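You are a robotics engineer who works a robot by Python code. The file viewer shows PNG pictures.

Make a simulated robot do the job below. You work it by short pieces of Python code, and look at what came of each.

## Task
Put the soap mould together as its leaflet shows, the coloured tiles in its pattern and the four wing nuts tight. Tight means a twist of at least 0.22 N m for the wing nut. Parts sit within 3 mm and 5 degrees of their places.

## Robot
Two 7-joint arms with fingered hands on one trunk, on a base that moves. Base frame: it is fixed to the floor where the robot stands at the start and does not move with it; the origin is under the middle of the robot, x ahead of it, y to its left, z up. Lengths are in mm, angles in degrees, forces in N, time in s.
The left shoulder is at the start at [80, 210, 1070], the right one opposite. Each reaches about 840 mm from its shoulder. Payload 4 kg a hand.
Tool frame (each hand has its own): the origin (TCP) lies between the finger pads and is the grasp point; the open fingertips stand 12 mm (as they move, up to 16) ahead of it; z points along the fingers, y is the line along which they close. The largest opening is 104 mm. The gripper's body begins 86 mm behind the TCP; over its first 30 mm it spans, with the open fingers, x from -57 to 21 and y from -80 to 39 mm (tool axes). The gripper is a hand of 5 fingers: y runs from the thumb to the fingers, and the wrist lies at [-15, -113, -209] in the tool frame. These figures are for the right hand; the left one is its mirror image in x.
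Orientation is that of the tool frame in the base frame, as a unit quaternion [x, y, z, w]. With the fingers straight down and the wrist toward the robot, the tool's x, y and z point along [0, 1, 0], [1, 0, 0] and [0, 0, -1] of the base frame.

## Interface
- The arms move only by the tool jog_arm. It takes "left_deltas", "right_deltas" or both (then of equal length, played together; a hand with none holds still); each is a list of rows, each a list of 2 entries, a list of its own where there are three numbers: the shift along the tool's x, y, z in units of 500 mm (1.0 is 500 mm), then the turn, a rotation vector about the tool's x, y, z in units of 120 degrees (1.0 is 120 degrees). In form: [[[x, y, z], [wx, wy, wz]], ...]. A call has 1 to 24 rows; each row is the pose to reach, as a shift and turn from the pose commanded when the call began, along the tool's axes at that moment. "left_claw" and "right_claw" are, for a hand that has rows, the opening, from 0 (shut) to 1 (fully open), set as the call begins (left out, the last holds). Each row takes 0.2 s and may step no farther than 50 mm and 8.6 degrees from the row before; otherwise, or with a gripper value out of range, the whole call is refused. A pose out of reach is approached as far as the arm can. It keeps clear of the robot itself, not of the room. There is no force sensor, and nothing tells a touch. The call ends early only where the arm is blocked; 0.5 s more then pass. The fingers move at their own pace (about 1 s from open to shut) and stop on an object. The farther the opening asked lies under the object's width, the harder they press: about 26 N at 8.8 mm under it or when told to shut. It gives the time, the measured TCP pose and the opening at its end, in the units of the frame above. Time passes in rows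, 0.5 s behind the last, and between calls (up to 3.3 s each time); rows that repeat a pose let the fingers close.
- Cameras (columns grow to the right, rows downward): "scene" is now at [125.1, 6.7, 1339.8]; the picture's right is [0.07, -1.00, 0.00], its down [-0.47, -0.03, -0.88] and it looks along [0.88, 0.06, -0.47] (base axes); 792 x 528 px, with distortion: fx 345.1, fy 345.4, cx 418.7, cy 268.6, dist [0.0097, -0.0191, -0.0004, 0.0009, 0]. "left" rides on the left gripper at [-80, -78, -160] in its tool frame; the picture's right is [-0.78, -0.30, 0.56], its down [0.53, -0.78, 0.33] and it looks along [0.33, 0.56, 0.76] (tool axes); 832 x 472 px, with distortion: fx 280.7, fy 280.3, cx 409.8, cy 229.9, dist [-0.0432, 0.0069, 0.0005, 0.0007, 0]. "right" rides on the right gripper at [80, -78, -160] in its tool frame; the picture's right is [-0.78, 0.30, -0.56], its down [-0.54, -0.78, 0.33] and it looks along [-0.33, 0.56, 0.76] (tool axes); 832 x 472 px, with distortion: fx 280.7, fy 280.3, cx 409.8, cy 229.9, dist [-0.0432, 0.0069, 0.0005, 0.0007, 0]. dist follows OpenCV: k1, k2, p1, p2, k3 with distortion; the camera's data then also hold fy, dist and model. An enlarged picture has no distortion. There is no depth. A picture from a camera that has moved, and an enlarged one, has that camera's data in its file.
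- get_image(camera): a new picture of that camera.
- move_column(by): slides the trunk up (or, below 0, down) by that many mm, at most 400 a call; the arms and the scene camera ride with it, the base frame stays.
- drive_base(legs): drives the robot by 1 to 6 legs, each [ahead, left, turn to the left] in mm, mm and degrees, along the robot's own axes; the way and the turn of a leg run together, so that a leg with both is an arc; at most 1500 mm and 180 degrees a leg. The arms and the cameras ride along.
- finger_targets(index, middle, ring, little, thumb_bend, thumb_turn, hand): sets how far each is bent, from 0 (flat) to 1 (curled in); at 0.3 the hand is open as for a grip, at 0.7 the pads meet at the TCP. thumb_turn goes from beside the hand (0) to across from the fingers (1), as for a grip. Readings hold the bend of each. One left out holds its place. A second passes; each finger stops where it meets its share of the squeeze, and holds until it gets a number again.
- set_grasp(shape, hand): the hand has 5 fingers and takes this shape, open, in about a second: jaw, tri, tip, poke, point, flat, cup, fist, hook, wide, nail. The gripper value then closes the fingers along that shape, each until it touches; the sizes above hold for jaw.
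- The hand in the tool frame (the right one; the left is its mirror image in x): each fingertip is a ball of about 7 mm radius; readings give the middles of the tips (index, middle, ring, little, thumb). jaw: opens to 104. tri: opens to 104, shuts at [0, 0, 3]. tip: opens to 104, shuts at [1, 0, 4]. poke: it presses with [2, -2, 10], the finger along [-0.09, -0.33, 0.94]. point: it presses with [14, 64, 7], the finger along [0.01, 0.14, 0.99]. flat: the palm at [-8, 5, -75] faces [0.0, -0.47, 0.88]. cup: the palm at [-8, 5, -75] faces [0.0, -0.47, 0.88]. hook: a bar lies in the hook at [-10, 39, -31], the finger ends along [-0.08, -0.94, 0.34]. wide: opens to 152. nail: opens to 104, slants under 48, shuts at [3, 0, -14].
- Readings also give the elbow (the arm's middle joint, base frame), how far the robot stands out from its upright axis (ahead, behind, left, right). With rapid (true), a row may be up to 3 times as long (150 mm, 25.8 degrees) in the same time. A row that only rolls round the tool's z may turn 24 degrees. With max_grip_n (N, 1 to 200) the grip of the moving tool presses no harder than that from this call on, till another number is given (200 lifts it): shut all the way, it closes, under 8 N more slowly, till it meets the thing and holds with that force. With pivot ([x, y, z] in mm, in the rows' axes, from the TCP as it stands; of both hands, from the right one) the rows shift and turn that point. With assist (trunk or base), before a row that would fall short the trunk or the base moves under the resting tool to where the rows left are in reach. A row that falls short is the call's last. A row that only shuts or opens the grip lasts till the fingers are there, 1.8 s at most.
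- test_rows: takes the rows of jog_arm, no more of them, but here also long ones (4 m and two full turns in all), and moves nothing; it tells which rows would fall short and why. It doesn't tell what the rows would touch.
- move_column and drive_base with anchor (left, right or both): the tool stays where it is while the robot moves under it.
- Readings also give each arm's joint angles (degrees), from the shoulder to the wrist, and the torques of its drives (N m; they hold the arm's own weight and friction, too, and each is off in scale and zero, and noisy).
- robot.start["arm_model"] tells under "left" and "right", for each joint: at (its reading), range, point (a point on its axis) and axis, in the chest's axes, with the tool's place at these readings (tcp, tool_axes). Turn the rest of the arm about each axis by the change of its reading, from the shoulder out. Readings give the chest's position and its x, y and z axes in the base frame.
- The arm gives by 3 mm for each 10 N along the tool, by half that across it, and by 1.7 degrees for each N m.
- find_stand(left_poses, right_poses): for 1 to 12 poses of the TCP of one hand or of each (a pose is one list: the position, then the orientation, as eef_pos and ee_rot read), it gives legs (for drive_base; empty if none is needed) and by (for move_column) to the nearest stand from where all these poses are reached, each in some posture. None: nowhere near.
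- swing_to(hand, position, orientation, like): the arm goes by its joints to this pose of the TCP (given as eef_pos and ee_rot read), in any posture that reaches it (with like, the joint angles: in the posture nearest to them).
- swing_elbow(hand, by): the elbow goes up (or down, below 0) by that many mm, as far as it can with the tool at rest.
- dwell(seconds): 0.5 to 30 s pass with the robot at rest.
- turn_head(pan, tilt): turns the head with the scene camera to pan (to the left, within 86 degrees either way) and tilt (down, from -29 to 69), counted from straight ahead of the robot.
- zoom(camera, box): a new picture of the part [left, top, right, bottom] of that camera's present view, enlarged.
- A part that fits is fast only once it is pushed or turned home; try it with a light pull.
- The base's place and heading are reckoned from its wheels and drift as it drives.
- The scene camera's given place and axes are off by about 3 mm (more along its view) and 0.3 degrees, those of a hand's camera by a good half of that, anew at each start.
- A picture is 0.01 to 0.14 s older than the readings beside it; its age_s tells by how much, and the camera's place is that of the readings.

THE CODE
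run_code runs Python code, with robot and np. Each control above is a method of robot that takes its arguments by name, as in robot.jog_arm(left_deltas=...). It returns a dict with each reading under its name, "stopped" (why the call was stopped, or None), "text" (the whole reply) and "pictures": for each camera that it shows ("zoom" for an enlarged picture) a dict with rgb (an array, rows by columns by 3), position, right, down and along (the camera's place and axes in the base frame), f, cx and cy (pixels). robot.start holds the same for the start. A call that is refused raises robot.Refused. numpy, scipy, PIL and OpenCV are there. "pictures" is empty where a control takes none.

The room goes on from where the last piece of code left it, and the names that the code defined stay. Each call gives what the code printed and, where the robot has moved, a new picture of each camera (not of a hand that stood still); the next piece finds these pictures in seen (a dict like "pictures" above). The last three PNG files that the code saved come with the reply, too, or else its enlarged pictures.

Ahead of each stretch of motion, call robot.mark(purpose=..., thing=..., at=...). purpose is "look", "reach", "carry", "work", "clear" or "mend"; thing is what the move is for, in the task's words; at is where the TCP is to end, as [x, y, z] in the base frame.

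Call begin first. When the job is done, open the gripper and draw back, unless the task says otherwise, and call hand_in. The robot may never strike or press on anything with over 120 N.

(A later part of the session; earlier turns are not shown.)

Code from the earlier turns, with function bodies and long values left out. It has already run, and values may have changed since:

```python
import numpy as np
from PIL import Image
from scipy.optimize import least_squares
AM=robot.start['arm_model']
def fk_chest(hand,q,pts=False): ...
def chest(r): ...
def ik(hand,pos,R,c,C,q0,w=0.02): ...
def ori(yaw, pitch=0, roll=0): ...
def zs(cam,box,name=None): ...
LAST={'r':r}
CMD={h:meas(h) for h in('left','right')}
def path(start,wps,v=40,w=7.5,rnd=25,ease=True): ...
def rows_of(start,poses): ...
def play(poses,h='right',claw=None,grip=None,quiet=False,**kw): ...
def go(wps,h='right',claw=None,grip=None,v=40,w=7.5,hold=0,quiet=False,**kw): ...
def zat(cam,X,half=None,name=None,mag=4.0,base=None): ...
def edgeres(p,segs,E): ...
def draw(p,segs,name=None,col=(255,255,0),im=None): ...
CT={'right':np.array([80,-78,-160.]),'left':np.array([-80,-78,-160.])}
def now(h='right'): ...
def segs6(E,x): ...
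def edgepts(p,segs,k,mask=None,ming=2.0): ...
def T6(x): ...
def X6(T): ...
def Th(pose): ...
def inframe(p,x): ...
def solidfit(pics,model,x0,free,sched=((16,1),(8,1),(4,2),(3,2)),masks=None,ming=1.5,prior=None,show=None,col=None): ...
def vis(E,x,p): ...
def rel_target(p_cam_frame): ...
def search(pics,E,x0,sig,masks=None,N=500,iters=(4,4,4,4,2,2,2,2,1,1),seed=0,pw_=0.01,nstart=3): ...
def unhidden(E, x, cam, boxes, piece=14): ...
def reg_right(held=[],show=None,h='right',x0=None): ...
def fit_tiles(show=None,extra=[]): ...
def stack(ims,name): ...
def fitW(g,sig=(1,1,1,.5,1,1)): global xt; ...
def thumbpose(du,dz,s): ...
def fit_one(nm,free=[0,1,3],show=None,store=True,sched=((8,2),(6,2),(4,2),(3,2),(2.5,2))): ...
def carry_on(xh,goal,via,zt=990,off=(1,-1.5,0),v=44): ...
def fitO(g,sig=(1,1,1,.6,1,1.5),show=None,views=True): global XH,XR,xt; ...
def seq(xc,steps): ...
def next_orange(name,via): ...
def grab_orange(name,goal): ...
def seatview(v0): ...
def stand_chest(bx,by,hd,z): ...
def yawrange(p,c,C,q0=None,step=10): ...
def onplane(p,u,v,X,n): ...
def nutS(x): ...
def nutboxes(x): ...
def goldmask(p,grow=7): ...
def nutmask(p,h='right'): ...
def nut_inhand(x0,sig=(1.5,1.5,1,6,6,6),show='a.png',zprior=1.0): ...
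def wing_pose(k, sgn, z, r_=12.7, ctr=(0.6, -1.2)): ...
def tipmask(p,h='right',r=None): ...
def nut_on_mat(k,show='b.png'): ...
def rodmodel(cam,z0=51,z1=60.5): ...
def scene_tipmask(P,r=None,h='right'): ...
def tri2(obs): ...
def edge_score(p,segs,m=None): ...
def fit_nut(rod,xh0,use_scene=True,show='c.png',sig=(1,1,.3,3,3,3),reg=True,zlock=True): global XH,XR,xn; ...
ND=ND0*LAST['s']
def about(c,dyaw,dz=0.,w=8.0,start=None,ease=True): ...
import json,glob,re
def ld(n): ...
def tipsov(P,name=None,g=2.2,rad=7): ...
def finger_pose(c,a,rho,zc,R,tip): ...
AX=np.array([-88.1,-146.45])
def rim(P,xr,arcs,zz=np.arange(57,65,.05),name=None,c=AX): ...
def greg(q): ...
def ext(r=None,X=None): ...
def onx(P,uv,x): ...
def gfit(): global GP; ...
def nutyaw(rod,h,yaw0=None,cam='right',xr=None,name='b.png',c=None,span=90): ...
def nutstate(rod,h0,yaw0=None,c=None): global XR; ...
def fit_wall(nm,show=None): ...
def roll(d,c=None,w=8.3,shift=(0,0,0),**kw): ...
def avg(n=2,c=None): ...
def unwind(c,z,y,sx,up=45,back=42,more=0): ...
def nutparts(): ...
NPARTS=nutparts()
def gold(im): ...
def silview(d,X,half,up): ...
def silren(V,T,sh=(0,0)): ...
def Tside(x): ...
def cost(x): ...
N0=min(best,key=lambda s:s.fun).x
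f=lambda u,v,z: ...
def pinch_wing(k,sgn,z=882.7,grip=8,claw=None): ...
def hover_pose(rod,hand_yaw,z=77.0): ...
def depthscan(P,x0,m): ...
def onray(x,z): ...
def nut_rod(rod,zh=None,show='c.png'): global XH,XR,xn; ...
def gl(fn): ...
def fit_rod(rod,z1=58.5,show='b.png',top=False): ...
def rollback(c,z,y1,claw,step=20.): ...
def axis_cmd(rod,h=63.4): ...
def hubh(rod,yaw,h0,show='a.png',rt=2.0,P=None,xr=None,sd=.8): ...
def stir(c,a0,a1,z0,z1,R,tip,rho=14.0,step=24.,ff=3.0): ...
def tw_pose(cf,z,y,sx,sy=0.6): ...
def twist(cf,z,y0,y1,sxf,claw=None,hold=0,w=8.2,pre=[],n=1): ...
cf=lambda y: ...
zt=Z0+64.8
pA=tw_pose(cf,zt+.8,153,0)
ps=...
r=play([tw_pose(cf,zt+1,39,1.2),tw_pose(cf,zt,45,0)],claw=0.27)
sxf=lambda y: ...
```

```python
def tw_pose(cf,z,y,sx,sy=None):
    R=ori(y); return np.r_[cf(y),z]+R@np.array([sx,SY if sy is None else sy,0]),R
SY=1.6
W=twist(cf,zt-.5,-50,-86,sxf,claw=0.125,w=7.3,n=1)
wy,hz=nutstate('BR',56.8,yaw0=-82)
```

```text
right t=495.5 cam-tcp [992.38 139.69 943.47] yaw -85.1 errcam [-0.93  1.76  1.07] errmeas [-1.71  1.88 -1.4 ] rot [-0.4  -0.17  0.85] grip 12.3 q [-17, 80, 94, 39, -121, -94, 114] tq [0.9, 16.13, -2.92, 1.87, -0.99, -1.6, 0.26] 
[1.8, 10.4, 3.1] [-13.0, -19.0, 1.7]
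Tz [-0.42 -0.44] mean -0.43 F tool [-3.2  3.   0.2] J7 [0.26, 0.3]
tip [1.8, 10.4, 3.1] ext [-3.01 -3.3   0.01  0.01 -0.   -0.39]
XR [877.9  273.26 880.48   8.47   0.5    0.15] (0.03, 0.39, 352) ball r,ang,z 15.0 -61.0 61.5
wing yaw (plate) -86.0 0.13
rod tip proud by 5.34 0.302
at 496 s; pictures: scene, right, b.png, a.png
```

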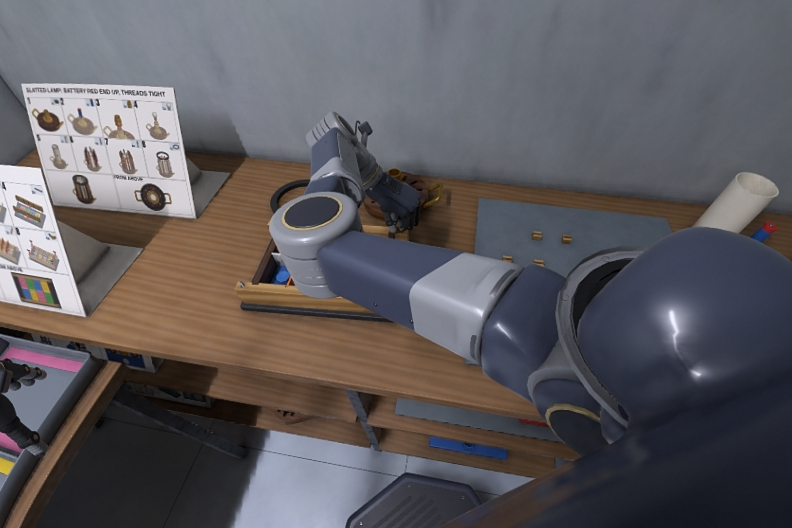

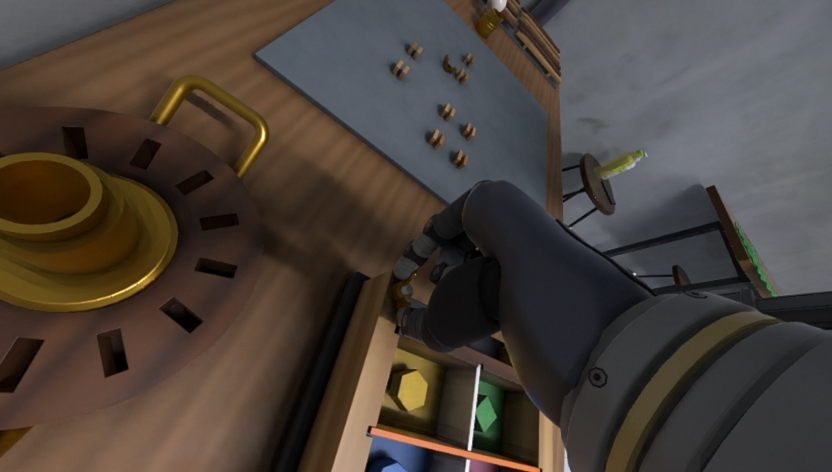

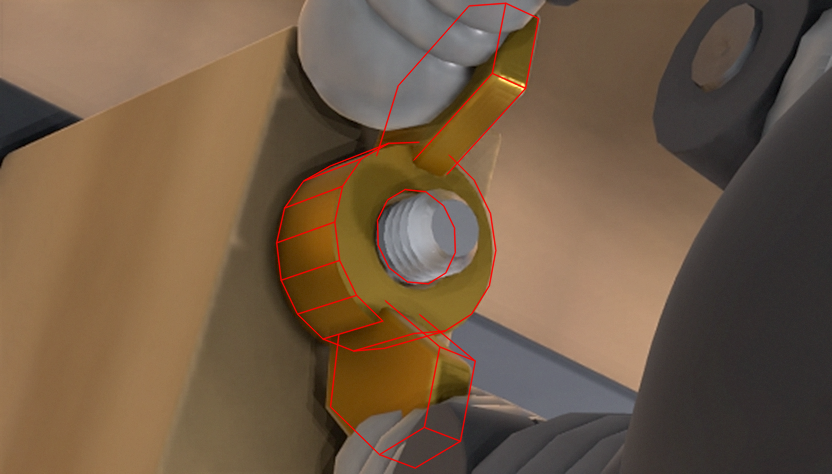

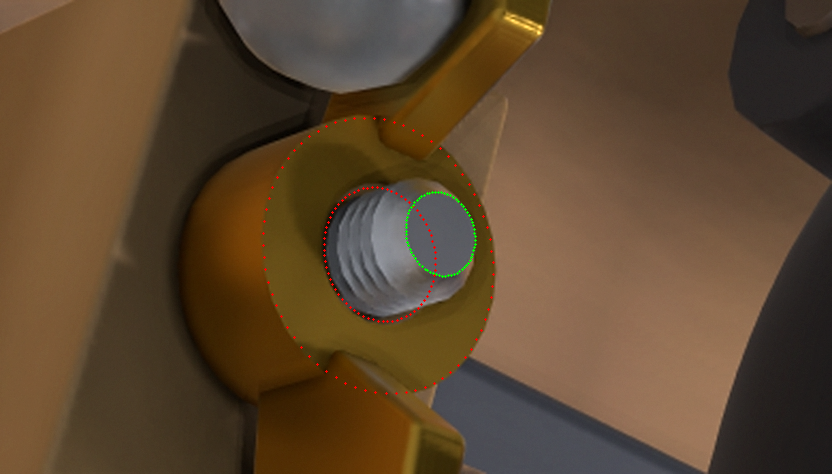

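```python
def unwind(cf,z,y,sx,back=44):
    ps=[tw_pose(cf,z,y+back*s,sx*(1-s),SY+(0.6-SY)*s) for s in np.linspace(0,1,7)[1:]]; return ps
ps=unwind(cf,zt-.3,-86,6.0); p,R=ps[-1]
p2,R2,y2=wing_pose(2,-1,906); print(p2,y2)
wps=[(p+[0,0,22],ori(-36),12),(p+[8,-45,38],ori(-22)),([1045,-180,950],ori(36)),(p2+[0,6,14],ori(y2-4)),(p2,R2,12)]
ps+=path((p,R),wps,42,8.3,ease=False); print(len(ps)); print(robot.test_rows(right_deltas=rows_of(CMD['right'],ps[:24]))['text'])
for st in[(377,-69,49.3,1255),(368,110,49.3,1255),(362,160,49.3,1255)]:
    c,C=stand_chest(*st); print(st)
    for yw,rl,z in((61.5,-55,880),(61.5,0,900),(61.5,42,886),(30,42,886),(0,42,886)):
        best=None
        for q0 in([10,30,0,70,0,-75,0],[-60,-20,60,100,40,-60,-30],[30,50,-50,90,60,-80,-60],[-30,70,100,90,-60,-50,0]):
            q,e=ik('right',np.array([853,-113,z]),ori(yw,0,rl),c,C,np.array(q0,float),w=.05); lo,hi=np.array(AM['right']['range']).T; m=np.minimum(q-lo,hi-q).min()
            _,_,Pj,_=fk_chest('right',q,True); cand=(e>1,-m,q.round(),(Pj@C.T+c)[[3,5]].round().tolist())
            if best is None or cand[:2]<best[:2]: best=cand
        print('  ',yw,rl,best[0],round(-best[1]),best[2],best[3])
```

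```text
[1060.88 -285.04  906.  ] 62.43813800807851
21
every row is in reach
right fingertips at the last pose, as now bent (base frame): [[1062.0, -273.0, 903.0], [1064.0, -290.0, 956.0], [1078.0, -301.0, 964.0], [1087.0, -307.0, 970.0], [1062.0, -306.0, 904.0]]
(377, -69, 49.3, 1255)
   61.5 -55 False 20 [ 43. -46.  -0. 123.  26. -16. -96.] [[361.0, -167.0, 1060.0], [656.0, -135.0, 1012.0]]
   61.5 0 False 25 [-34. -41.  76. 117.  64. -74. -41.] [[547.0, -339.0, 1031.0], [812.0, -220.0, 1109.0]]
   61.5 42 False 21 [-60. -41.  98.  80.  94. -94. -39.] [[635.0, -333.0, 1027.0], [932.0, -285.0, 1031.0]]
   30 42 False 33 [-26. -29.  84.  98.  81. -82. -23.] [[533.0, -281.0, 994.0], [830.0, -301.0, 1031.0]]
   0 42 False 34 [ 49. -19.  30. 113.  60. -77. -15.] [[474.0, -134.0, 977.0], [740.0, -264.0, 1031.0]]
(368, 110, 49.3, 1255)
   61.5 -55 False 24 [  83.  -20.   24.  111.   68.  -73. -145.] [[484.0, 110.0, 980.0], [656.0, -135.0, 1012.0]]
   61.5 0 False 21 [-31. -45. 100.  95.  80. -90. -72.] [[525.0, -165.0, 1039.0], [812.0, -220.0, 1109.0]]
   61.5 42 False 6 [ -62.  -55.  107.   50.   98. -109.  -64.] [[648.0, -196.0, 1076.0], [932.0, -285.0, 1031.0]]
   30 42 False 20 [-40. -45. 106.  68.  96. -95. -43.] [[558.0, -173.0, 1040.0], [830.0, -301.0, 1031.0]]
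   0 42 False 33 [-14. -33. 100.  87.  85. -82. -24.] [[492.0, -97.0, 1000.0], [740.0, -264.0, 1031.0]]
(362, 160, 49.3, 1255)
   61.5 -55 False 29 [  23.  -37.   62.  104.   90.  -50. -139.] [[397.0, 18.0, 1021.0], [656.0, -135.0, 1012.0]]
   61.5 0 False 16 [-34. -50. 104.  85.  85. -90. -78.] [[528.0, -136.0, 1057.0], [812.0, -220.0, 1109.0]]
   61.5 42 False 3 [ -67.  -60.  109.   34.   97. -112.  -74.] [[670.0, -151.0, 1098.0], [932.0, -285.0, 1032.0]]
   30 42 False 15 [-46. -51. 111.  55.  98. -98. -50.] [[576.0, -143.0, 1060.0], [830.0, -300.0, 1031.0]]
   0 42 False 27 [-23. -39. 107.  76.  90. -82. -29.] [[500.0, -83.0, 1018.0], [740.0, -264.0, 1031.0]]
at 496 s; pictures: scene
```

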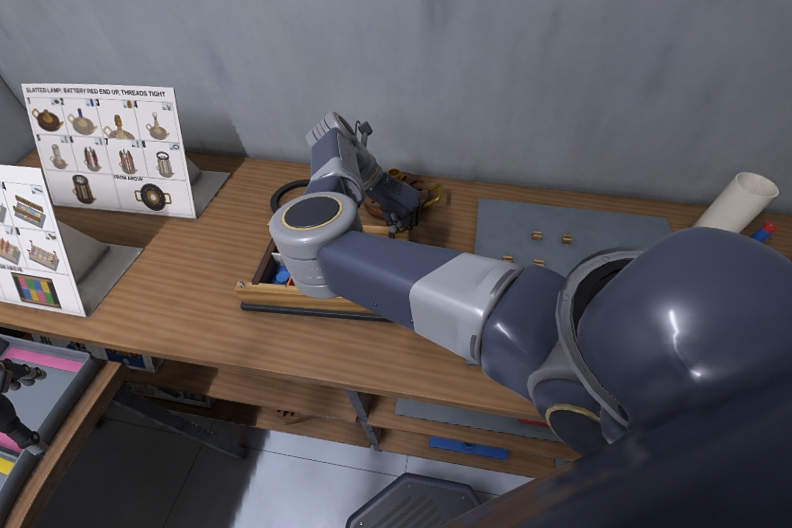

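```python
TN=Tside(N0); tipsN=np.array([[16.52,0,3.4],[-16.52,0,3.4]])@TN[:3,:3].T+TN[:3,3]; print(tipsN); M0=tipsN.mean(0)
Rp=ori(61.5,0,-58); print(Rp.round(2))
pg=np.r_[M0[:2],869+7.3]-Rp@np.array([0.3,0,3.5]); print(pg)
ps=unwind(cf,zt-.3,-86,6.0); p,R=ps[-1]
wps=[(p+[0,0,24],ori(-36),12),(p+[-15,-45,42],ori(-20,0,-4)),([905,-10,968],ori(25,0,-28)),(pg+[4,10,45],ori(56,0,-54)),(pg+[0,0,24],Rp,12)]
ps+=path((p,R),wps,42,8.3,ease=True); print(len(ps)); print(robot.test_rows(right_deltas=rows_of(CMD['right'],ps[-24:]))['text'])
c,C=chest(LAST['r']); q=np.array(LAST['r']['right_joint angles'])
for i,(pp,RR) in enumerate(ps):
    q,e=ik('right',pp,RR,c,C,q,w=.1); _,_,Pj,_=fk_chest('right',q,True)
    if i%2==0 or i==len(ps)-1: print(q.round(),round(e,1),(Pj@C.T+c)[[3,5]].round().tolist(),'cam',(pp+RR@CT['right']).round())
```

```text
[[ 842.51 -125.9   875.41]
 [ 858.29  -96.87  875.38]]
[[-0.47  0.48  0.75]
 [ 0.25  0.88 -0.4 ]
 [-0.85  0.   -0.53]]
[ 847.93 -110.04  878.41]
25
every row is in reach
right fingertips at the last pose, as now bent (base frame): [[852.0, -100.0, 899.0], [810.0, -93.0, 936.0], [811.0, -97.0, 954.0], [811.0, -98.0, 967.0], [844.0, -129.0, 912.0]]
[ -19.   80.   94.   43. -122.  -90.  107.] 0.1 [[679.0, 140.0, 1203.0], [955.0, 247.0, 1152.0]] cam [1055.  231. 1103.]
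[ -26.   79.   94.   54. -121.  -79.   92.] 0.1 [[643.0, 148.0, 1200.0], [927.0, 235.0, 1152.0]] cam [1028.  245. 1103.]
[ -32.   79.   96.   64. -119.  -67.   76.] 0.1 [[613.0, 153.0, 1201.0], [903.0, 216.0, 1152.0]] cam [ 998.  250. 1103.]
[ -35.   80.   97.   70. -117.  -61.   65.] 0.0 [[599.0, 155.0, 1207.0], [892.0, 201.0, 1157.0]] cam [ 981.  250. 1108.]
[ -37.   84.   98.   77. -116.  -56.   53.] 0.1 [[587.0, 157.0, 1226.0], [883.0, 182.0, 1179.0]] cam [ 964.  242. 1129.]
[ -41.   90.  103.   92. -110.  -43.   25.] 0.1 [[570.0, 158.0, 1260.0], [862.0, 128.0, 1193.0]] cam [ 924.  203. 1136.]
[ -44.   94.  109.  102. -104.  -31.    2.] 0.1 [[552.0, 155.0, 1280.0], [830.0, 96.0, 1182.0]] cam [ 874.  175. 1115.]
[-47.  95. 113. 112. -84. -23. -33.] 0.3 [[538.0, 152.0, 1289.0], [799.0, 61.0, 1171.0]] cam [ 824.  139. 1094.]
[-55.  81. 109. 121. -57. -35. -62.] 0.2 [[498.0, 142.0, 1216.0], [769.0, 23.0, 1161.0]] cam [ 777.   94. 1073.]
[-71.  62. 118. 129. -33. -39. -74.] 0.1 [[440.0, 82.0, 1121.0], [723.0, -19.0, 1125.0]] cam [ 727.   41. 1029.]
[-97.  49. 143. 132.  -9. -33. -82.] 0.2 [[384.0, -21.0, 1071.0], [680.0, -68.0, 1085.0]] cam [685. -21. 982.]
[ -69.   61.  146.  131.   29.  -44. -145.] 36.5 [[450.0, 90.0, 1124.0], [684.0, -92.0, 1073.0]] cam [659. -75. 942.]
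[ -57.   60.  146.  129.   32.  -57. -156.] 53.6 [[504.0, 112.0, 1120.0], [696.0, -111.0, 1064.0]] cam [654. -94. 919.]
at 496 s; pictures: scene
```

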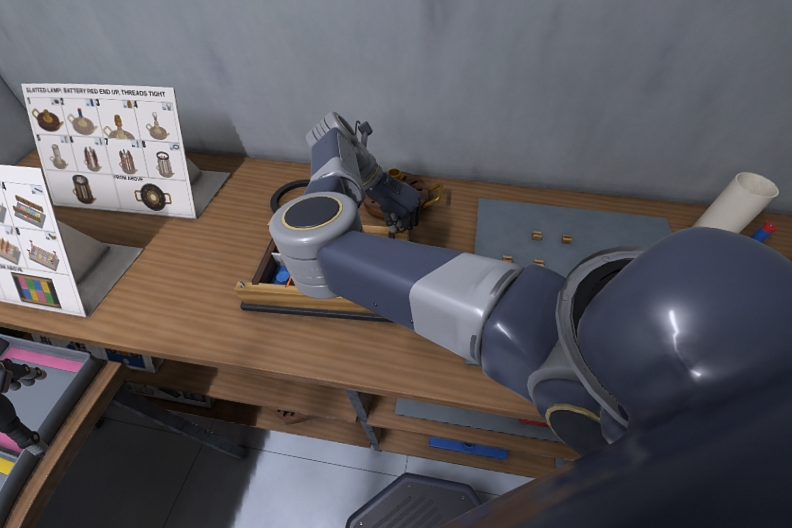

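```python
robot.mark(purpose='clear',thing='second wing nut',at=ps[8][0].round(1).tolist())
r=play(ps[:9])
robot.mark(purpose='mend',thing='fallen wing nut',at=pg.round(1).tolist())
print(robot.test_rows(right_deltas=rows_of(CMD['right'],ps[9:]))['text'])
XR,e=reg_right([]); wyB=nutyaw('BR',58.1,-86,span=30,name='c.png')
r=play(ps[9:],claw=0.42); print(r['right_fingertips'],r['right_elbow'],ext()[1])
P=zat('right',[*M0[:2],874],mag=6,name='a.png'); P2=zat('scene',[*M0[:2],874],mag=10,name='b.png')
```

```text
right t=498.4 cam-tcp [983.22 132.34 969.69] yaw -33.2 errcam [-1.78  1.84 -0.2 ] errmeas [-1.99  1.3  -1.48] rot [-0.47  0.19 -0.12] grip 16.0 q [-38, 84, 98, 78, -116, -56, 54] tq [-0.42, 13.95, -5.76, 1.4, -0.67, 0.37, 0.04] 
every row is in reach
right fingertips at the last pose, as now bent (base frame): [[855.0, -97.0, 900.0], [812.0, -94.0, 936.0], [812.0, -98.0, 953.0], [813.0, -99.0, 966.0], [841.0, -122.0, 901.0]]
wing yaw (plate) -85.0 0.43
right t=504.5 cam-tcp [ 845.84 -107.88  904.4 ] yaw 61.7 errcam [-2.09  2.17  1.99] errmeas [-3.53  1.94 -0.11] rot [-0.12  0.12  0.2 ] grip 44.8 q [-19, -54, 12, 126, -61, -43, 19] tq [-0.47, -3.13, 1.61, 6.93, -0.79, -0.09, 0.03] 
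[[0.3, 29.3, 4.0], [-7.9, -4.5, -46.1], [-25.5, -7.0, -55.9], [-36.4, -8.0, -61.3], [0.3, -29.4, 2.7]] [490.6, -380.0, 1097.1] [ 0.35  1.28 -0.34 -0.05  0.02 -0.27]
at 504 s; pictures: scene, right, c.png, a.png, b.png
```

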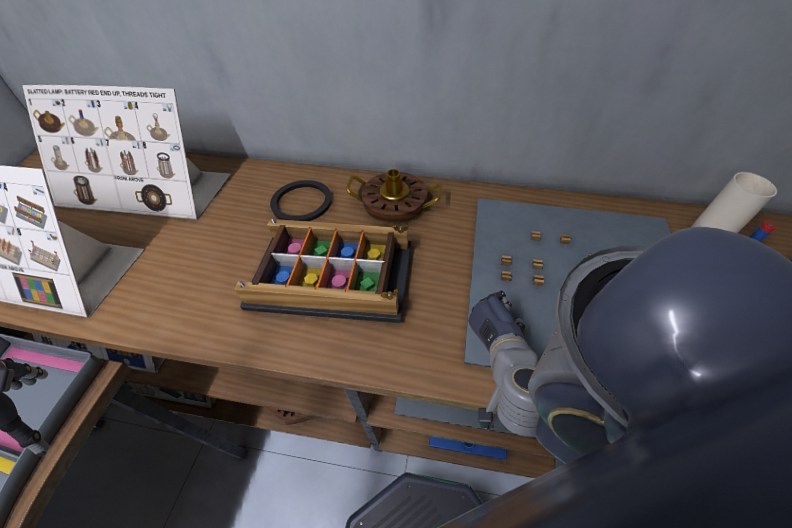

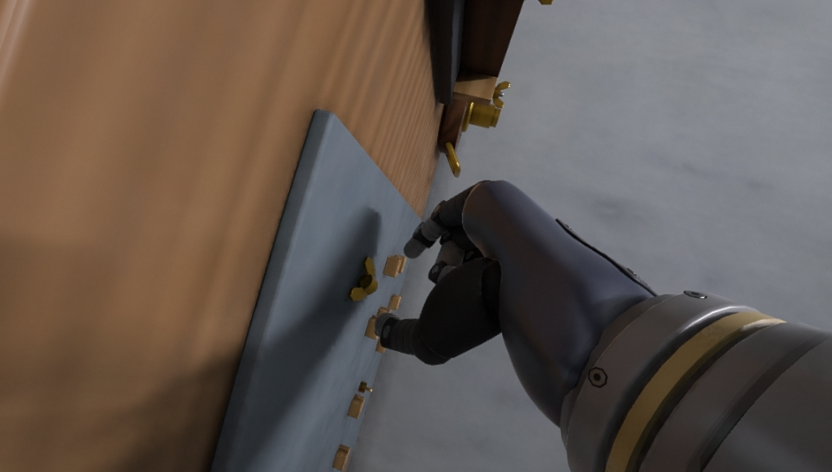

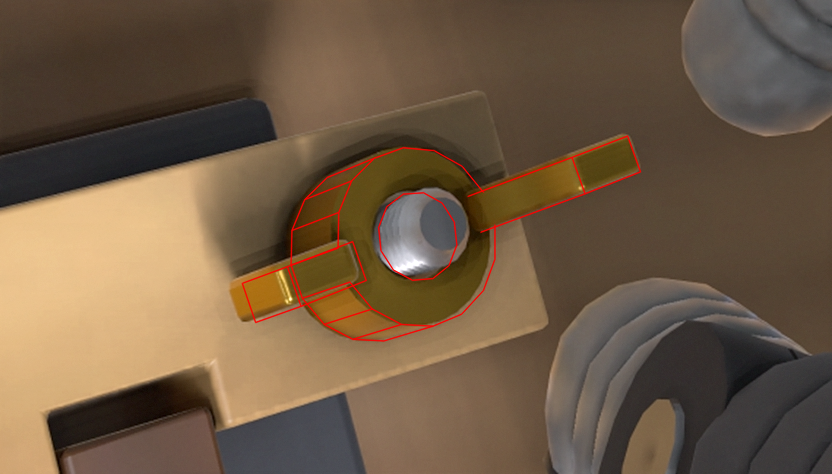

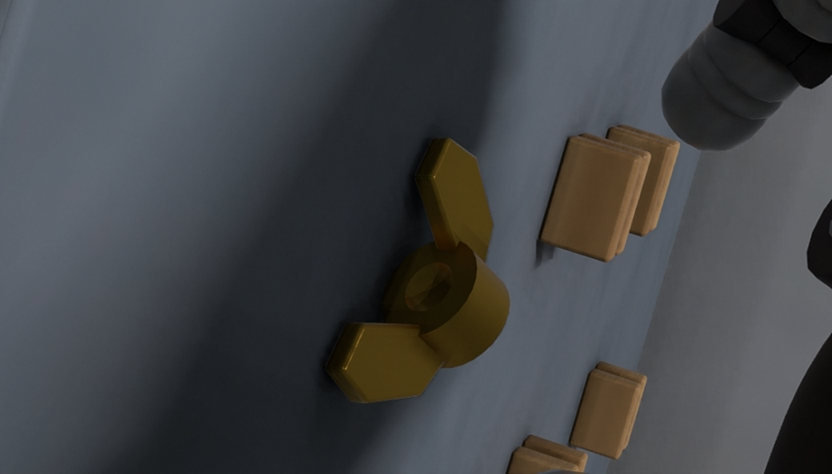

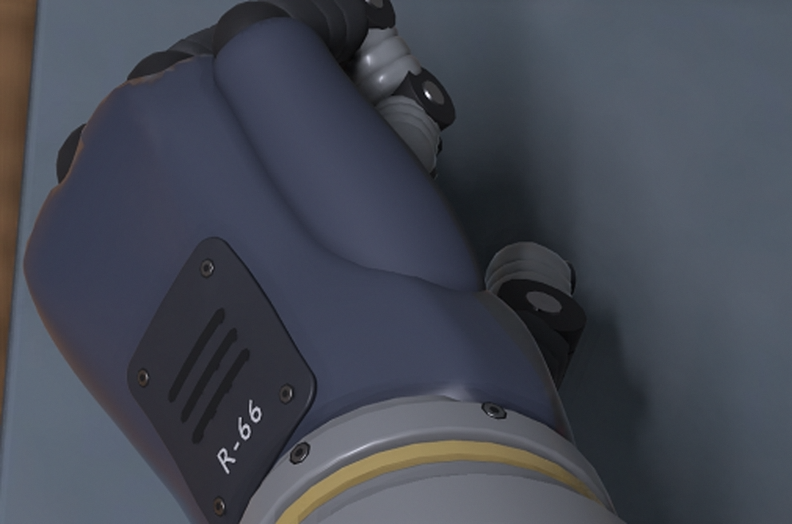

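```python
def fit_any(T0,sig=(2.5,2.5,2.5,3,3,3),mag=10,show='a.png',prior=.01,mask=True,gain=2.5):
    # fit the nut's full pose in the hand camera; works in the frame T0 so that the angles stay small
    P=zat('right',T0[:3,3],mag=mag); P=dict(P); P['rgb']=(np.clip(P['rgb']/255.*gain,0,1)*255).astype(np.uint8); m=tipmask(P) if mask else None
    q=inframe(P,X6(T0)); z=np.zeros(6); model=lambda x:unhidden(nutS(x),x,q['position'],nutboxes(x),piece=2.5)
    x,sc=search([q],model(z),z,sig,[m]); 
    for sch in(((6,2),(4,2),(3,2)),((3,2),(2.5,2))):
        E=model(x); x,e,n=solidfit([q],lambda x:E,x,range(6),sched=sch,masks=[m],prior=[prior]*6)
    draw(q,segs6(E,x)[vis(E,x,q)>0],show,col=(255,0,0),im=P['rgb'].copy()); T=T0@T6(x); a=T[:3,2]
    print('fit',x,sc,e,n,'origin',T[:3,3],'axis heading,elev',np.degrees([np.arctan2(a[1],a[0]),np.arcsin(a[2])]).round(1),'span elev',np.degrees(np.arcsin(T[2,0])).round(1)); return T
T0=Tside(N0); T0[2,3]-=1.5
TN=fit_any(T0)
tipsN=np.array([[16.52,0,3.4],[-16.52,0,3.4]])@TN[:3,:3].T+TN[:3,3]; print(tipsN,[(Q@TN[:3,:3].T+TN[:3,3])[:,2].min().round(1) for Q in NPARTS])
im=tipsov(zs('right',[330,200,470,360]),'b.png',g=2.5)
```

```text
fit [ 4.06  0.31 -1.56  0.69  1.69 -0.93] 0.3 0.42 140 origin [ 852.13 -116.94  876.6 ] axis heading,elev [150.4 -31. ] span elev 0.2
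[[ 841.41 -129.86  874.9 ]
 [ 857.78 -101.15  874.79]] [np.float64(870.9), np.float64(871.0), np.float64(870.9)]
at 504 s; pictures: a.png, b.png
```

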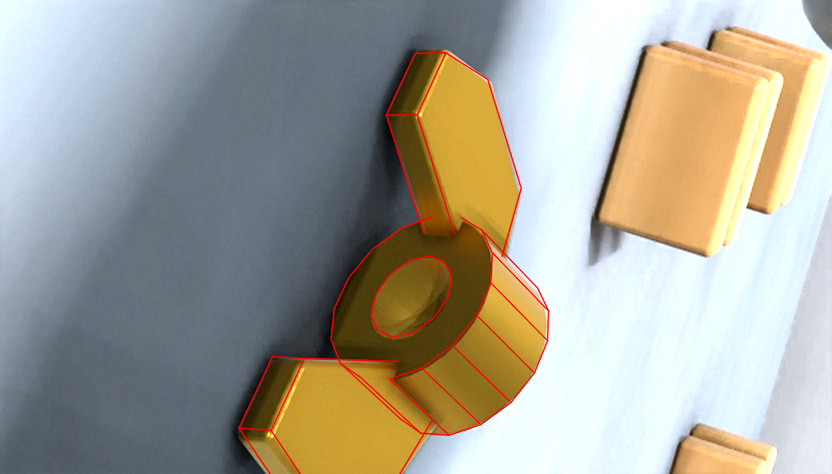

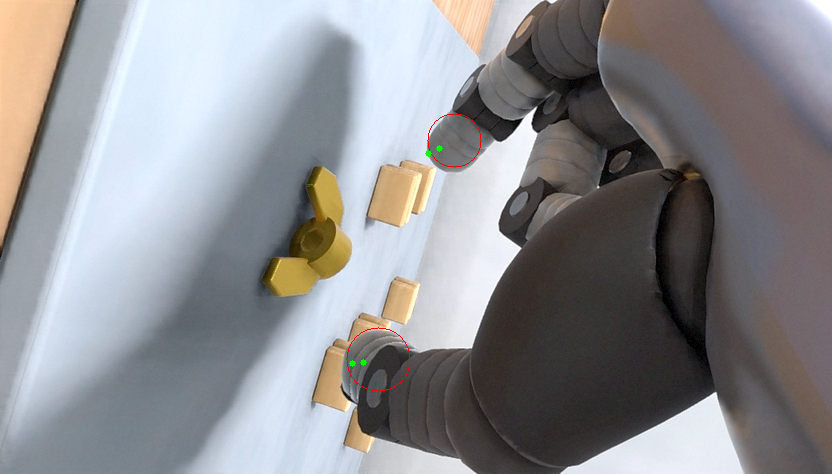

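```python
M0=tipsN.mean(0); hd=150.4; Rp=ori(hd-90,0,-58); dtop=np.array([np.cos(np.radians(hd)),np.sin(np.radians(hd)),0])
MID=np.array([0.3,0,3.35])
pg=rel_target(np.r_[M0[:2],870.9+7.6]+.7*dtop-Rp@MID); print(pg,CMD['right'][0])
robot.mark(purpose='mend',thing='fallen wing nut',at=pg.round(1).tolist())
W0=ext()[1]
r=go([(pg+[0,0,12],Rp,8),(pg+[0,0,3],Rp,6),(pg,Rp,2)]); print(ext()[1]-W0,r['right_fingertips'])
TN=fit_any(TN,mag=8); tipsN=np.array([[16.52,0,3.4],[-16.52,0,3.4]])@TN[:3,:3].T+TN[:3,3]; zm=min((Q@TN[:3,:3].T+TN[:3,3])[:,2].min() for Q in NPARTS)
p,R=now()
for i,t in((0,tipsN[1]),(4,tipsN[0])):
    X=p+R@np.array(r['right_fingertips'][i]); d=X-t; print(i,'toward top',(d@dtop).round(1),'across',(d@R[:,1]).round(1),'above mat',(X[2]-zm).round(1))
im=tipsov(zs('right',[330,215,470,350]),'b.png',g=2.5)
```

```text
[ 848.74 -116.    878.54] [ 847.93 -110.04  902.41]
right t=505.8 cam-tcp [ 847.79 -113.35  879.22] yaw 60.6 errcam [-0.95  2.66  0.68] errmeas [-2.44  0.9   0.36] rot [-0.1   0.2   0.24] grip 44.8 q [-18, -53, 12, 122, -65, -41, 23] tq [-0.05, -3.65, 1.33, 6.65, -0.85, -0.02, 0.1] 
[-0.1   0.1  -0.49  0.04 -0.01  0.03] [[0.3, 29.3, 4.0], [-7.9, -4.5, -46.1], [-25.5, -7.0, -55.9], [-36.4, -8.0, -61.3], [0.3, -29.4, 2.7]]
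fit [ 1.    0.36  2.8   0.33 -0.11 -0.58] 0.36 0.5 127 origin [ 849.38 -116.53  875.47] axis heading,elev [149.8 -30.9] span elev 0.2
0 toward top -2.8 across 14.7 above mat 7.0
4 toward top -2.4 across -10.9 above mat 7.9
at 506 s; pictures: scene, right, a.png, b.png
```

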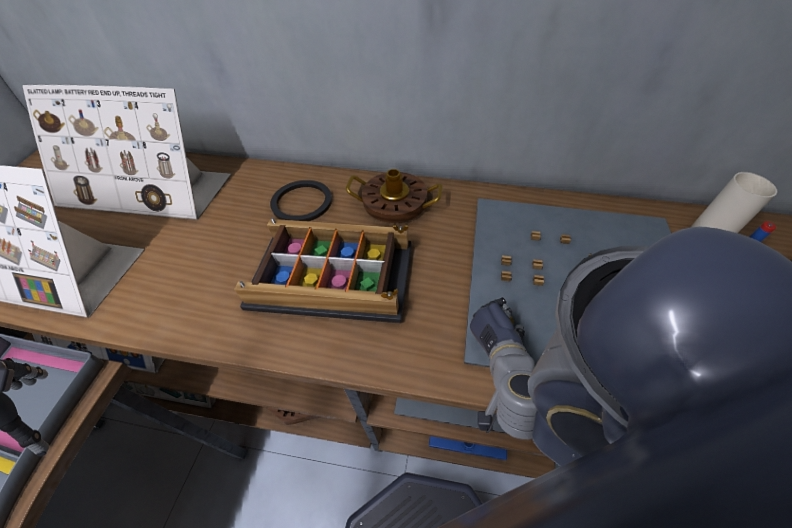

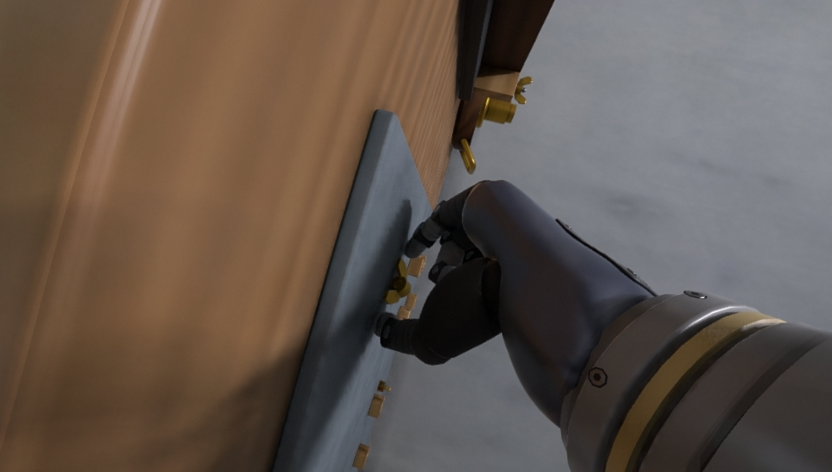

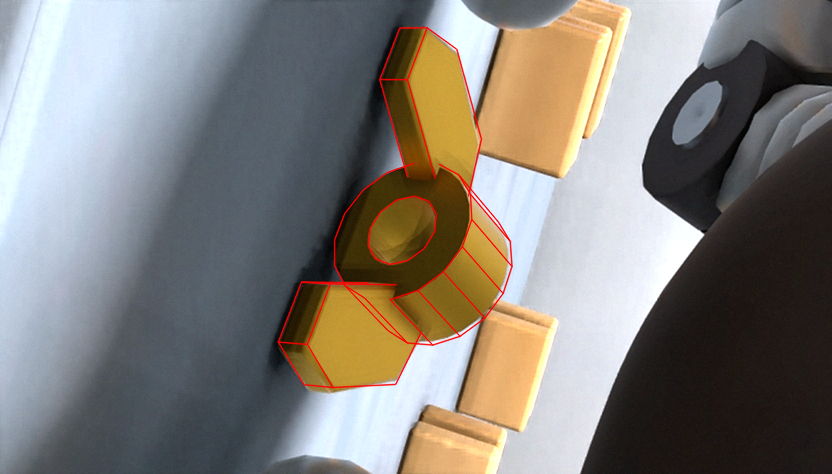

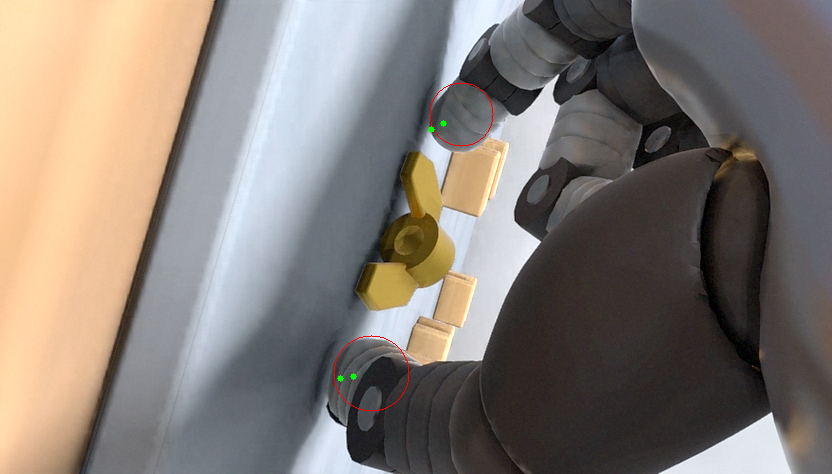

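```python
fs=sorted(glob.glob('pics/*_zoom.json'),key=lambda s:int(re.match(r'pics/(\d+)',s).group(1))); cand=[]
for fn in fs:
    n=int(re.match(r'pics/(\d+)',fn).group(1))
    if n<2000: continue
    d=json.load(open(fn))
    if 1400<d['f']<3200 and d['position'][2]<1300: cand.append((n,np.round(d['position'],1).tolist(),round(d['f'])))
print(cand)
```

```text
[(2011, [758.6, 16.7, 1113.9], 2799), (2018, [758.6, 14.8, 1113.9], 2799), (2037, [745.6, 26.4, 1106.8], 1647), (2044, [766.5, 215.5, 1103.6], 1647), (2052, [766.5, 215.5, 1103.6], 2793), (2062, [876.4, 203.8, 1102.8], 2793), (2073, [898.2, 185.3, 1102.7], 2793), (2086, [920.3, 131.3, 1103.3], 2793), (2097, [921.9, 93.2, 1103.9], 2793), (2108, [703.4, 90.0, 1103.8], 2793), (2119, [718.6, 176.6, 1103.7], 2793), (2136, [753.8, 209.5, 1103.8], 2793), (2147, [792.9, 225.9, 1103.3], 2793), (2164, [852.6, 221.1, 1104.3], 2793), (2176, [881.3, 205.3, 1103.4], 2787), (2185, [757.2, 209.7, 1174.1], 2767), (2196, [1106.7, -225.7, 1067.4], 2504), (2201, [1106.7, -225.7, 1067.4], 2504), (2209, [1106.5, -227.6, 1042.0], 1647), (2218, [956.1, 39.5, 1117.6], 1647), (2220, [956.1, 39.5, 1117.6], 1647), (2225, [956.1, 39.5, 1117.6], 1647), (2226, [956.1, 39.5, 1117.6], 1647), (2234, [964.2, 34.7, 1112.8], 1647), (2235, [964.2, 34.7, 1112.8], 1647), (2242, [964.2, 33.5, 1106.2], 1647), (2243, [964.2, 33.5, 1106.2], 1647), (2251, [969.5, 252.7, 1098.6], 1647), (2252, [969.5, 252.7, 1098.6], 1647), (2261, [971.8, 251.4, 1100.3], 1647), (2262, [971.8, 251.4, 1100.3], 1647), (2274, [952.2, 35.3, 1109.2], 2793), (2291, [971.0, 24.8, 1104.7], 2799), (2304, [957.1, 21.1, 1104.4], 2799), (2319, [956.9, 16.3, 1105.3], 2799), (2340, [877.4, 170.4, 1106.0], 2793), (2359, [908.2, 224.0, 1103.3], 2793), (2376, [999.8, 256.6, 1103.3], 2793), (2393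, [1065.2, 225.2, 1103.0], 2787), (2407, [963.2, 245.1, 1127.7], 2782), (2411, [652.1, -92.1, 921.7], 1667), (2416, [652.1, -92.1, 921.7], 2787), (2422, [654.4, -94.0, 896.8], 2232)]
at 506 s; pictures: none, as the robot has not moved
```

```python
CAL=[(2011,[877.35,273.52,877.85,8.55,.02,-.05],59.75,25.5),(2108,[877.97,273.91,878.11,8.62,.24,0],58.2,4),(2185,[878.24,273.28,879.07,8.62,.29,-.3],58.2,-65),(2086,[875.63,273.29,876.69,8.27,-.07,.4],58.25,-160),(2119,[878.86,272.74,879.52,8.53,.39,-.4],58.2,-18)]
def bright(P,g=1.8):
    P=dict(P); P['rgb']=(np.clip((P['rgb']/255.)**.8*g*.75,0,1)*255).astype(np.uint8); return P
data=[]
for n,xr,z,y in CAL:
    q=inframe(bright(ld(n)),np.array(xr)); x=np.r_[AX,z,y,0,0]
    for sch in(((10,2),(6,2)),((4,2),(3,2))):
        E=unhidden(nutS(x),x,q['position'],nutboxes(x),piece=2.5); x,e,m=solidfit([q],lambda x:E,x,[0,1,3],sched=sch)
    data.append([q,x])
ND0=ND.copy(); D=ND.copy()
for it,k in enumerate((8,5,4,3)):
    obs=[]
    for q,x in data:
        E=nutS(np.r_[x,D]); v=vis(E,x,q); sg=segs6(E,x); mid=unhidden(E,x,q['position'],nutboxes(x),piece=100); ok=np.array([any(np.allclose(e[0],m[0]) and np.allclose(e[1],m[1]) for m in mid) for e in E])
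        vert=np.array([np.allclose(e[0][:2],e[1][:2]) and abs(e[0][0])<6.9 for e in E]); ii=np.where((v>0)&ok&~(vert&(v==2)))[0]; e=edgepts(q,sg[ii],k,None,1.5); e[:,0]=ii[e[:,0].astype(int)]; obs.append(e)
    def fr(y):
        out=[]
        for i,((q,x),e) in enumerate(zip(data,obs)):
            xx=x.copy(); xx[[0,1,3]]=y[13+3*i:16+3*i]; out.append(edgeres(q,segs6(nutS(np.r_[xx,y[:13]]),xx),e))
        return np.r_[np.concatenate(out),(y[:13]-ND0)*1.0]
    s=least_squares(fr,np.r_[D,np.concatenate([x[[0,1,3]] for q,x in data])],loss='cauchy',f_scale=1.0,diff_step=1e-4); D=s.x[:13]
    for i,(q,x) in enumerate(data): x[[0,1,3]]=s.x[13+3*i:16+3*i]
    print(D.round(2),np.median(abs(s.fun)).round(2),len(s.fun))
print(ND0.round(2))
ims=[draw(q,segs6(nutS(np.r_[x,D]),x)[vis(nutS(np.r_[x,D]),x,q)>0],col=(255,0,0),im=q['rgb'].copy())[60:420,200:700] for q,x in data[:4]]
Image.fromarray(np.vstack([np.hstack(ims[:2]),np.hstack(ims[2:])])).save('a.png')
```

```text
[ 6.75  7.99  3.12  3.13  5.51  9.89  8.65 15.53  9.   16.53  2.73 10.68 -4.74] 0.72 967
[ 6.75  7.98  3.11  3.12  5.5   9.89  8.66 15.6   9.11 16.64  2.49 10.97 -4.74] 0.68 1033
[ 6.75  7.98  3.11  3.12  5.52  9.89  8.66 15.59  9.1  16.66  2.49 11.28 -4.7 ] 0.63 1020
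[ 6.75  7.99  3.1   3.13  5.48  9.9   8.64 15.59  9.09 16.65  2.46 11.17 -4.66] 0.57 971
[ 6.71  7.97  3.26  2.92  5.25  9.91  8.46 15.36  8.46 16.52  3.4  12.15 -4.57]
at 506 s; pictures: a.png
```

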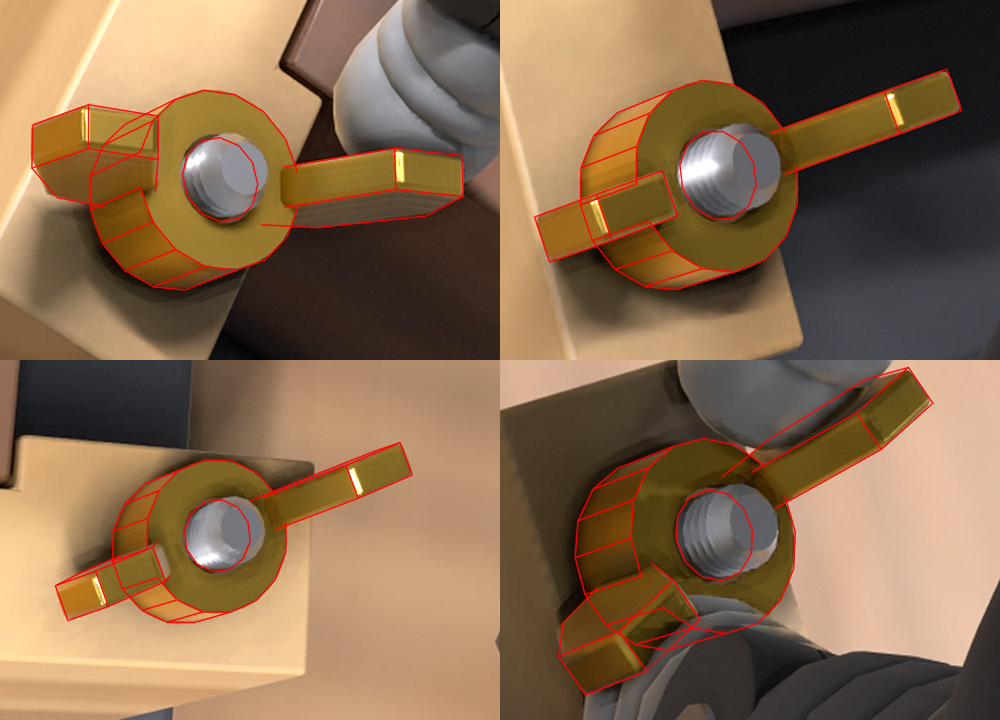

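```python
D=ND0*1.007
PS=bright(zat('right',TN[:3,3],mag=9),3.0)
data=data[:5]+[[inframe(PS,X6(TN)),np.zeros(6)]]
for it,k in enumerate((7,5,4,3,3)):
    obs=[]
    for q,x in data:
        E=nutS(np.r_[x,D]); v=vis(E,x,q); sg=segs6(E,x); mid=unhidden(E,x,q['position'],nutboxes(x),piece=100); ok=np.array([any(np.allclose(e[0],m[0]) and np.allclose(e[1],m[1]) for m in mid) for e in E])
        vert=np.array([np.allclose(e[0][:2],e[1][:2]) and abs(e[0][0])<6.9 for e in E]); ii=np.where((v>0)&ok&~(vert&(v==2)))[0]; e=edgepts(q,sg[ii],k,None,1.5); e[:,0]=ii[e[:,0].astype(int)]; obs.append(e)
    def fr(y):
        out=[]
        for i,((q,x),e) in enumerate(zip(data,obs)):
            xx=x.copy()
            if i<5: xx[[0,1,3]]=y[13+3*i:16+3*i]
            else: xx=y[28:]-1
            out.append(edgeres(q,segs6(nutS(np.r_[xx,y[:13]]),xx),e)*(1 if i<5 else 1.5))
        return np.r_[np.concatenate(out),(y[:13]-ND0*1.007)*2.0]
    s=least_squares(fr,np.r_[D,np.concatenate([x[[0,1,3]] for q,x in data[:5]]),data[5][1]+1],loss='cauchy',f_scale=1.0,diff_step=1e-4); D=s.x[:13]
    for i,(q,x) in enumerate(data[:5]): x[[0,1,3]]=s.x[13+3*i:16+3*i]
    data[5][1]=s.x[28:]-1; print(D.round(2),np.median(abs(s.fun)).round(2),len(s.fun),(TN@T6(data[5][1]))[:3,3])
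q,x=data[5]; draw(q,segs6(nutS(np.r_[x,D]),x)[vis(nutS(np.r_[x,D]),x,q)>0],'a.png',col=(255,0,0),im=q['rgb'].copy())
TN2=TN@T6(x); ND[:]=D; NPARTS=nutparts()
def tipsrep(T):
    tipsN=np.array([[ND[9],0,ND[10]],[-ND[9],0,ND[10]]])@T[:3,:3].T+T[:3,3]; zm=min((Q@T[:3,:3].T+T[:3,3])[:,2].min() for Q in NPARTS); p,R=now()
    for i,t in((0,tipsN[1]),(4,tipsN[0])):
        X=p+R@np.array(LAST['r']['right_fingertips'][i]); d=X-t; print(i,'toward top',(d@dtop).round(1),'across',(d@R[:,1]).round(1),'above mat',(X[2]-zm).round(1),'tip height',(t[2]-zm).round(1))
tipsrep(TN2)
```

```text
[ 6.75  7.93  3.22  3.12  5.88  9.93  8.71 15.55  9.04 16.75  2.71 11.82 -4.73] 0.87 1252 [ 852.37 -116.96  874.99]
[ 6.76  7.92  3.17  3.13  6.04  9.89  8.72 15.58  9.1  16.69  2.6  11.71 -4.8 ] 0.78 1270 [ 852.22 -116.97  875.  ]
[ 6.76  7.92  3.18  3.13  6.11  9.89  8.71 15.58  9.11 16.7   2.61 11.7  -4.79] 0.71 1236 [ 852.3  -116.99  875.  ]
[ 6.76  7.92  3.14  3.15  6.13  9.9   8.71 15.58  9.1  16.69  2.58 11.71 -4.78] 0.63 1173 [ 852.28 -116.99  874.99]
[ 6.76  7.91  3.12  3.15  6.11  9.9   8.7  15.59  9.11 16.7   2.6  11.72 -4.77] 0.6 1159 [ 852.34 -117.    874.99]
0 toward top 0.7 across 13.5 above mat 7.9 tip height 4.7
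4 toward top 0.9 across -11.8 above mat 8.8 tip height 4.9
at 506 s; pictures: a.png
```

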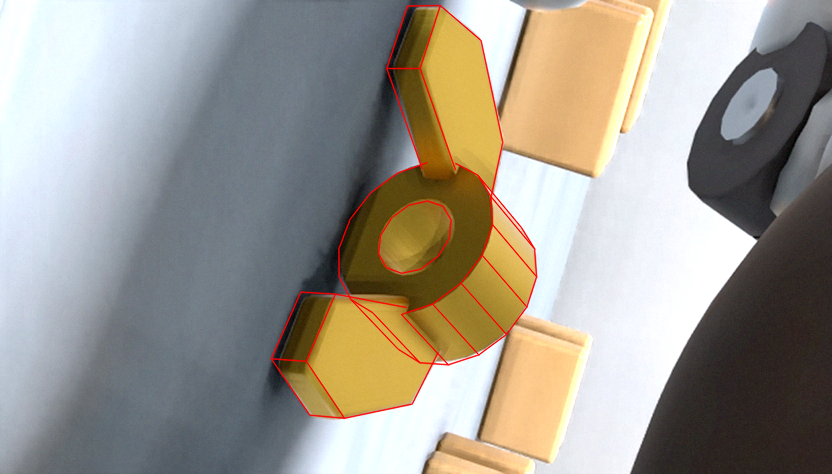

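```python
TN=TN2; p,R=CMD['right']; pg=p+[0,0,-.9]-.8*R[:,1]+.2*dtop
r=play([(pg,R)]); 
r=play([(pg,R)],claw=0,grip=7); print(ext()[1]-W0,r['right_fingertips'],r['right_grip_width'])
TN=fit_any(TN,mag=8); tipsrep(TN)
im=tipsov(zs('right',[340,225,460,340]),'b.png',g=2.5)
```

```text
right t=506.2 cam-tcp [ 847.81 -113.89  878.71] yaw 60.7 errcam [-0.37  2.71  1.07] errmeas [-0.07  2.7   0.96] rot [-0.05  0.2   0.29] grip 44.8 q [-18, -53, 12, 121, -65, -41, 24] tq [0.19, -3.28, 1.02, 5.96, -0.71, -0.08, 0.16] 
right t=506.9 cam-tcp [ 847.6  -113.77  878.55] yaw 60.7 errcam [-0.57  2.83  0.92] errmeas [-0.17  2.8   0.76] rot [-0.04  0.21  0.29] grip 34.8 q [-18, -53, 12, 121, -65, -41, 24] tq [-0.2, -3.92, 1.37, 6.44, -0.71, -0.12, 0.09] 
[-0.45 -0.37 -0.79  0.04  0.    0.04] [[-0.1, 23.6, 3.9], [-7.9, -4.5, -46.1], [-25.5, -7.0, -55.9], [-36.4, -8.0, -61.3], [-2.1, -23.9, 3.6]] 34.8
fit [ 0.39  0.07 -0.62 -0.43 -0.06  0.51] 0.3 0.48 122 origin [ 852.57 -117.58  875.37] axis heading,elev [150.1 -30.8] span elev 0.3
0 toward top 0.9 across 7.8 above mat 7.2 tip height 4.7
4 toward top -0.5 across -6.3 above mat 9.2 tip height 4.8
at 507 s; pictures: scene, right, a.png, b.png
```

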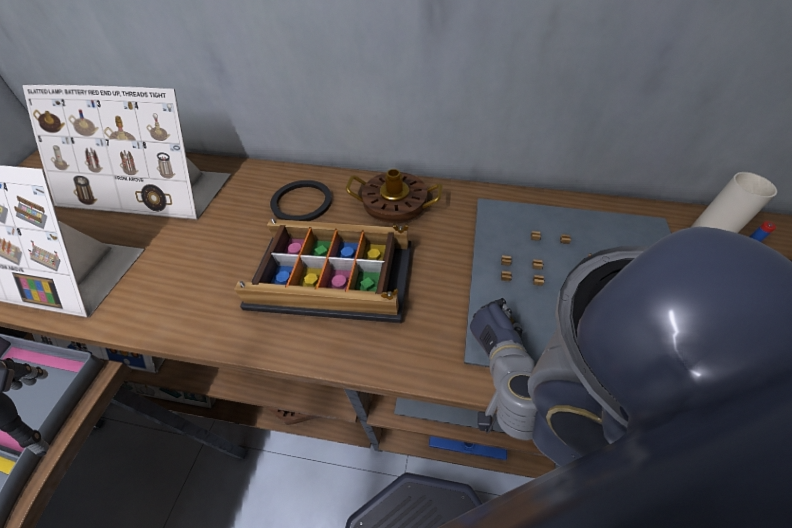

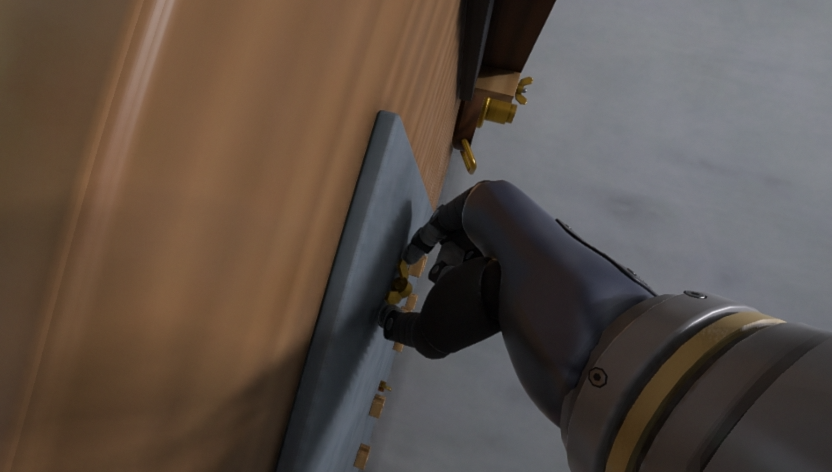

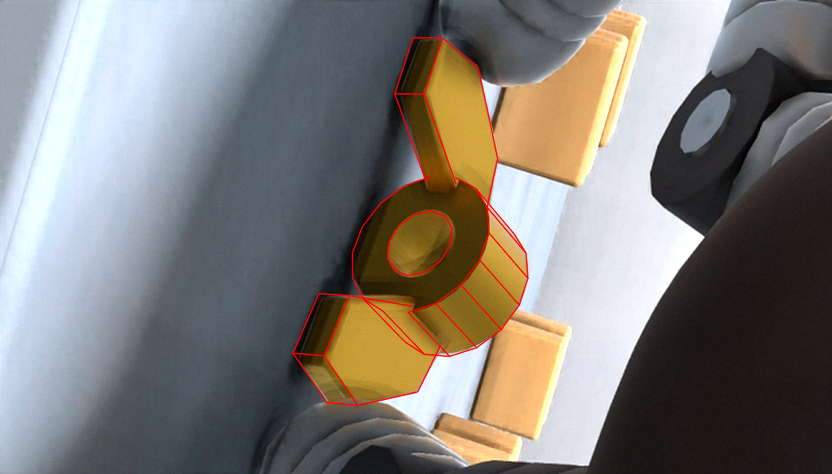

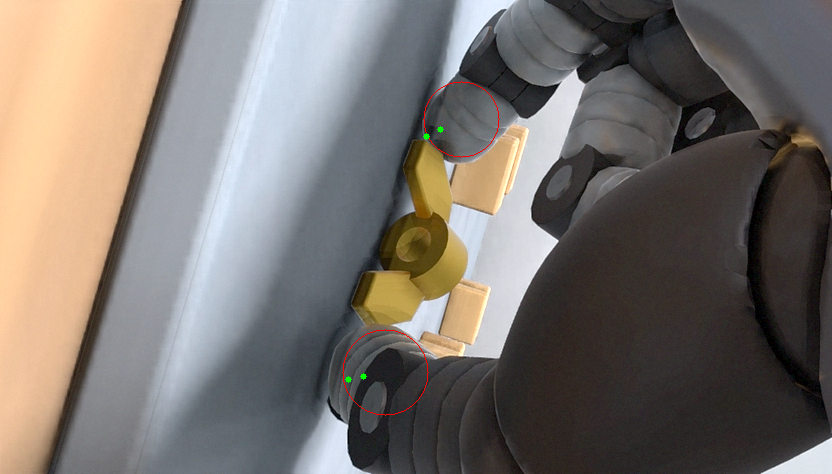

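```python
XT=np.linalg.inv(Th(now()))@TN
p,R=CMD['right']; r=go([(p+[0,0,10],R,3.4)]); print(r['right_fingertips'],r['right_grip_width'])
TN=fit_any(Th(now())@XT,mag=8,sig=(1.5,1.5,1.5,4,6,4)); print(X6(np.linalg.inv(XT)@np.linalg.inv(Th(now()))@TN))
im=tipsov(zs('right',[340,225,460,340]),'b.png',g=2.5)
```

```text
right t=508.4 cam-tcp [ 848.58 -114.28  889.06] yaw 60.7 errcam [0.41 2.32 1.42] errmeas [-2.47  2.7   1.16] rot [-0.01  0.24  0.26] grip 21.2 q [-18, -53, 12, 124, -63, -42, 21] tq [-0.19, -3.26, 1.54, 6.73, -0.82, -0.14, 0.04] 
[[1.0, 15.9, 2.7], [-8.6, -4.2, -53.7], [-25.8, -6.2, -60.5], [-35.6, -6.9, -66.9], [-0.1, -17.6, 2.5]] 21.2
fit [ 1.65 -5.26  0.72 -5.72  2.72 10.19] 0.11 0.58 86 origin [ 854.49 -120.58  881.  ] axis heading,elev [162.  -33.9] span elev 0.6
[ 1.65 -5.26  0.72 -5.72  2.72 10.19]
at 508 s; pictures: scene, right, a.png, b.png
```

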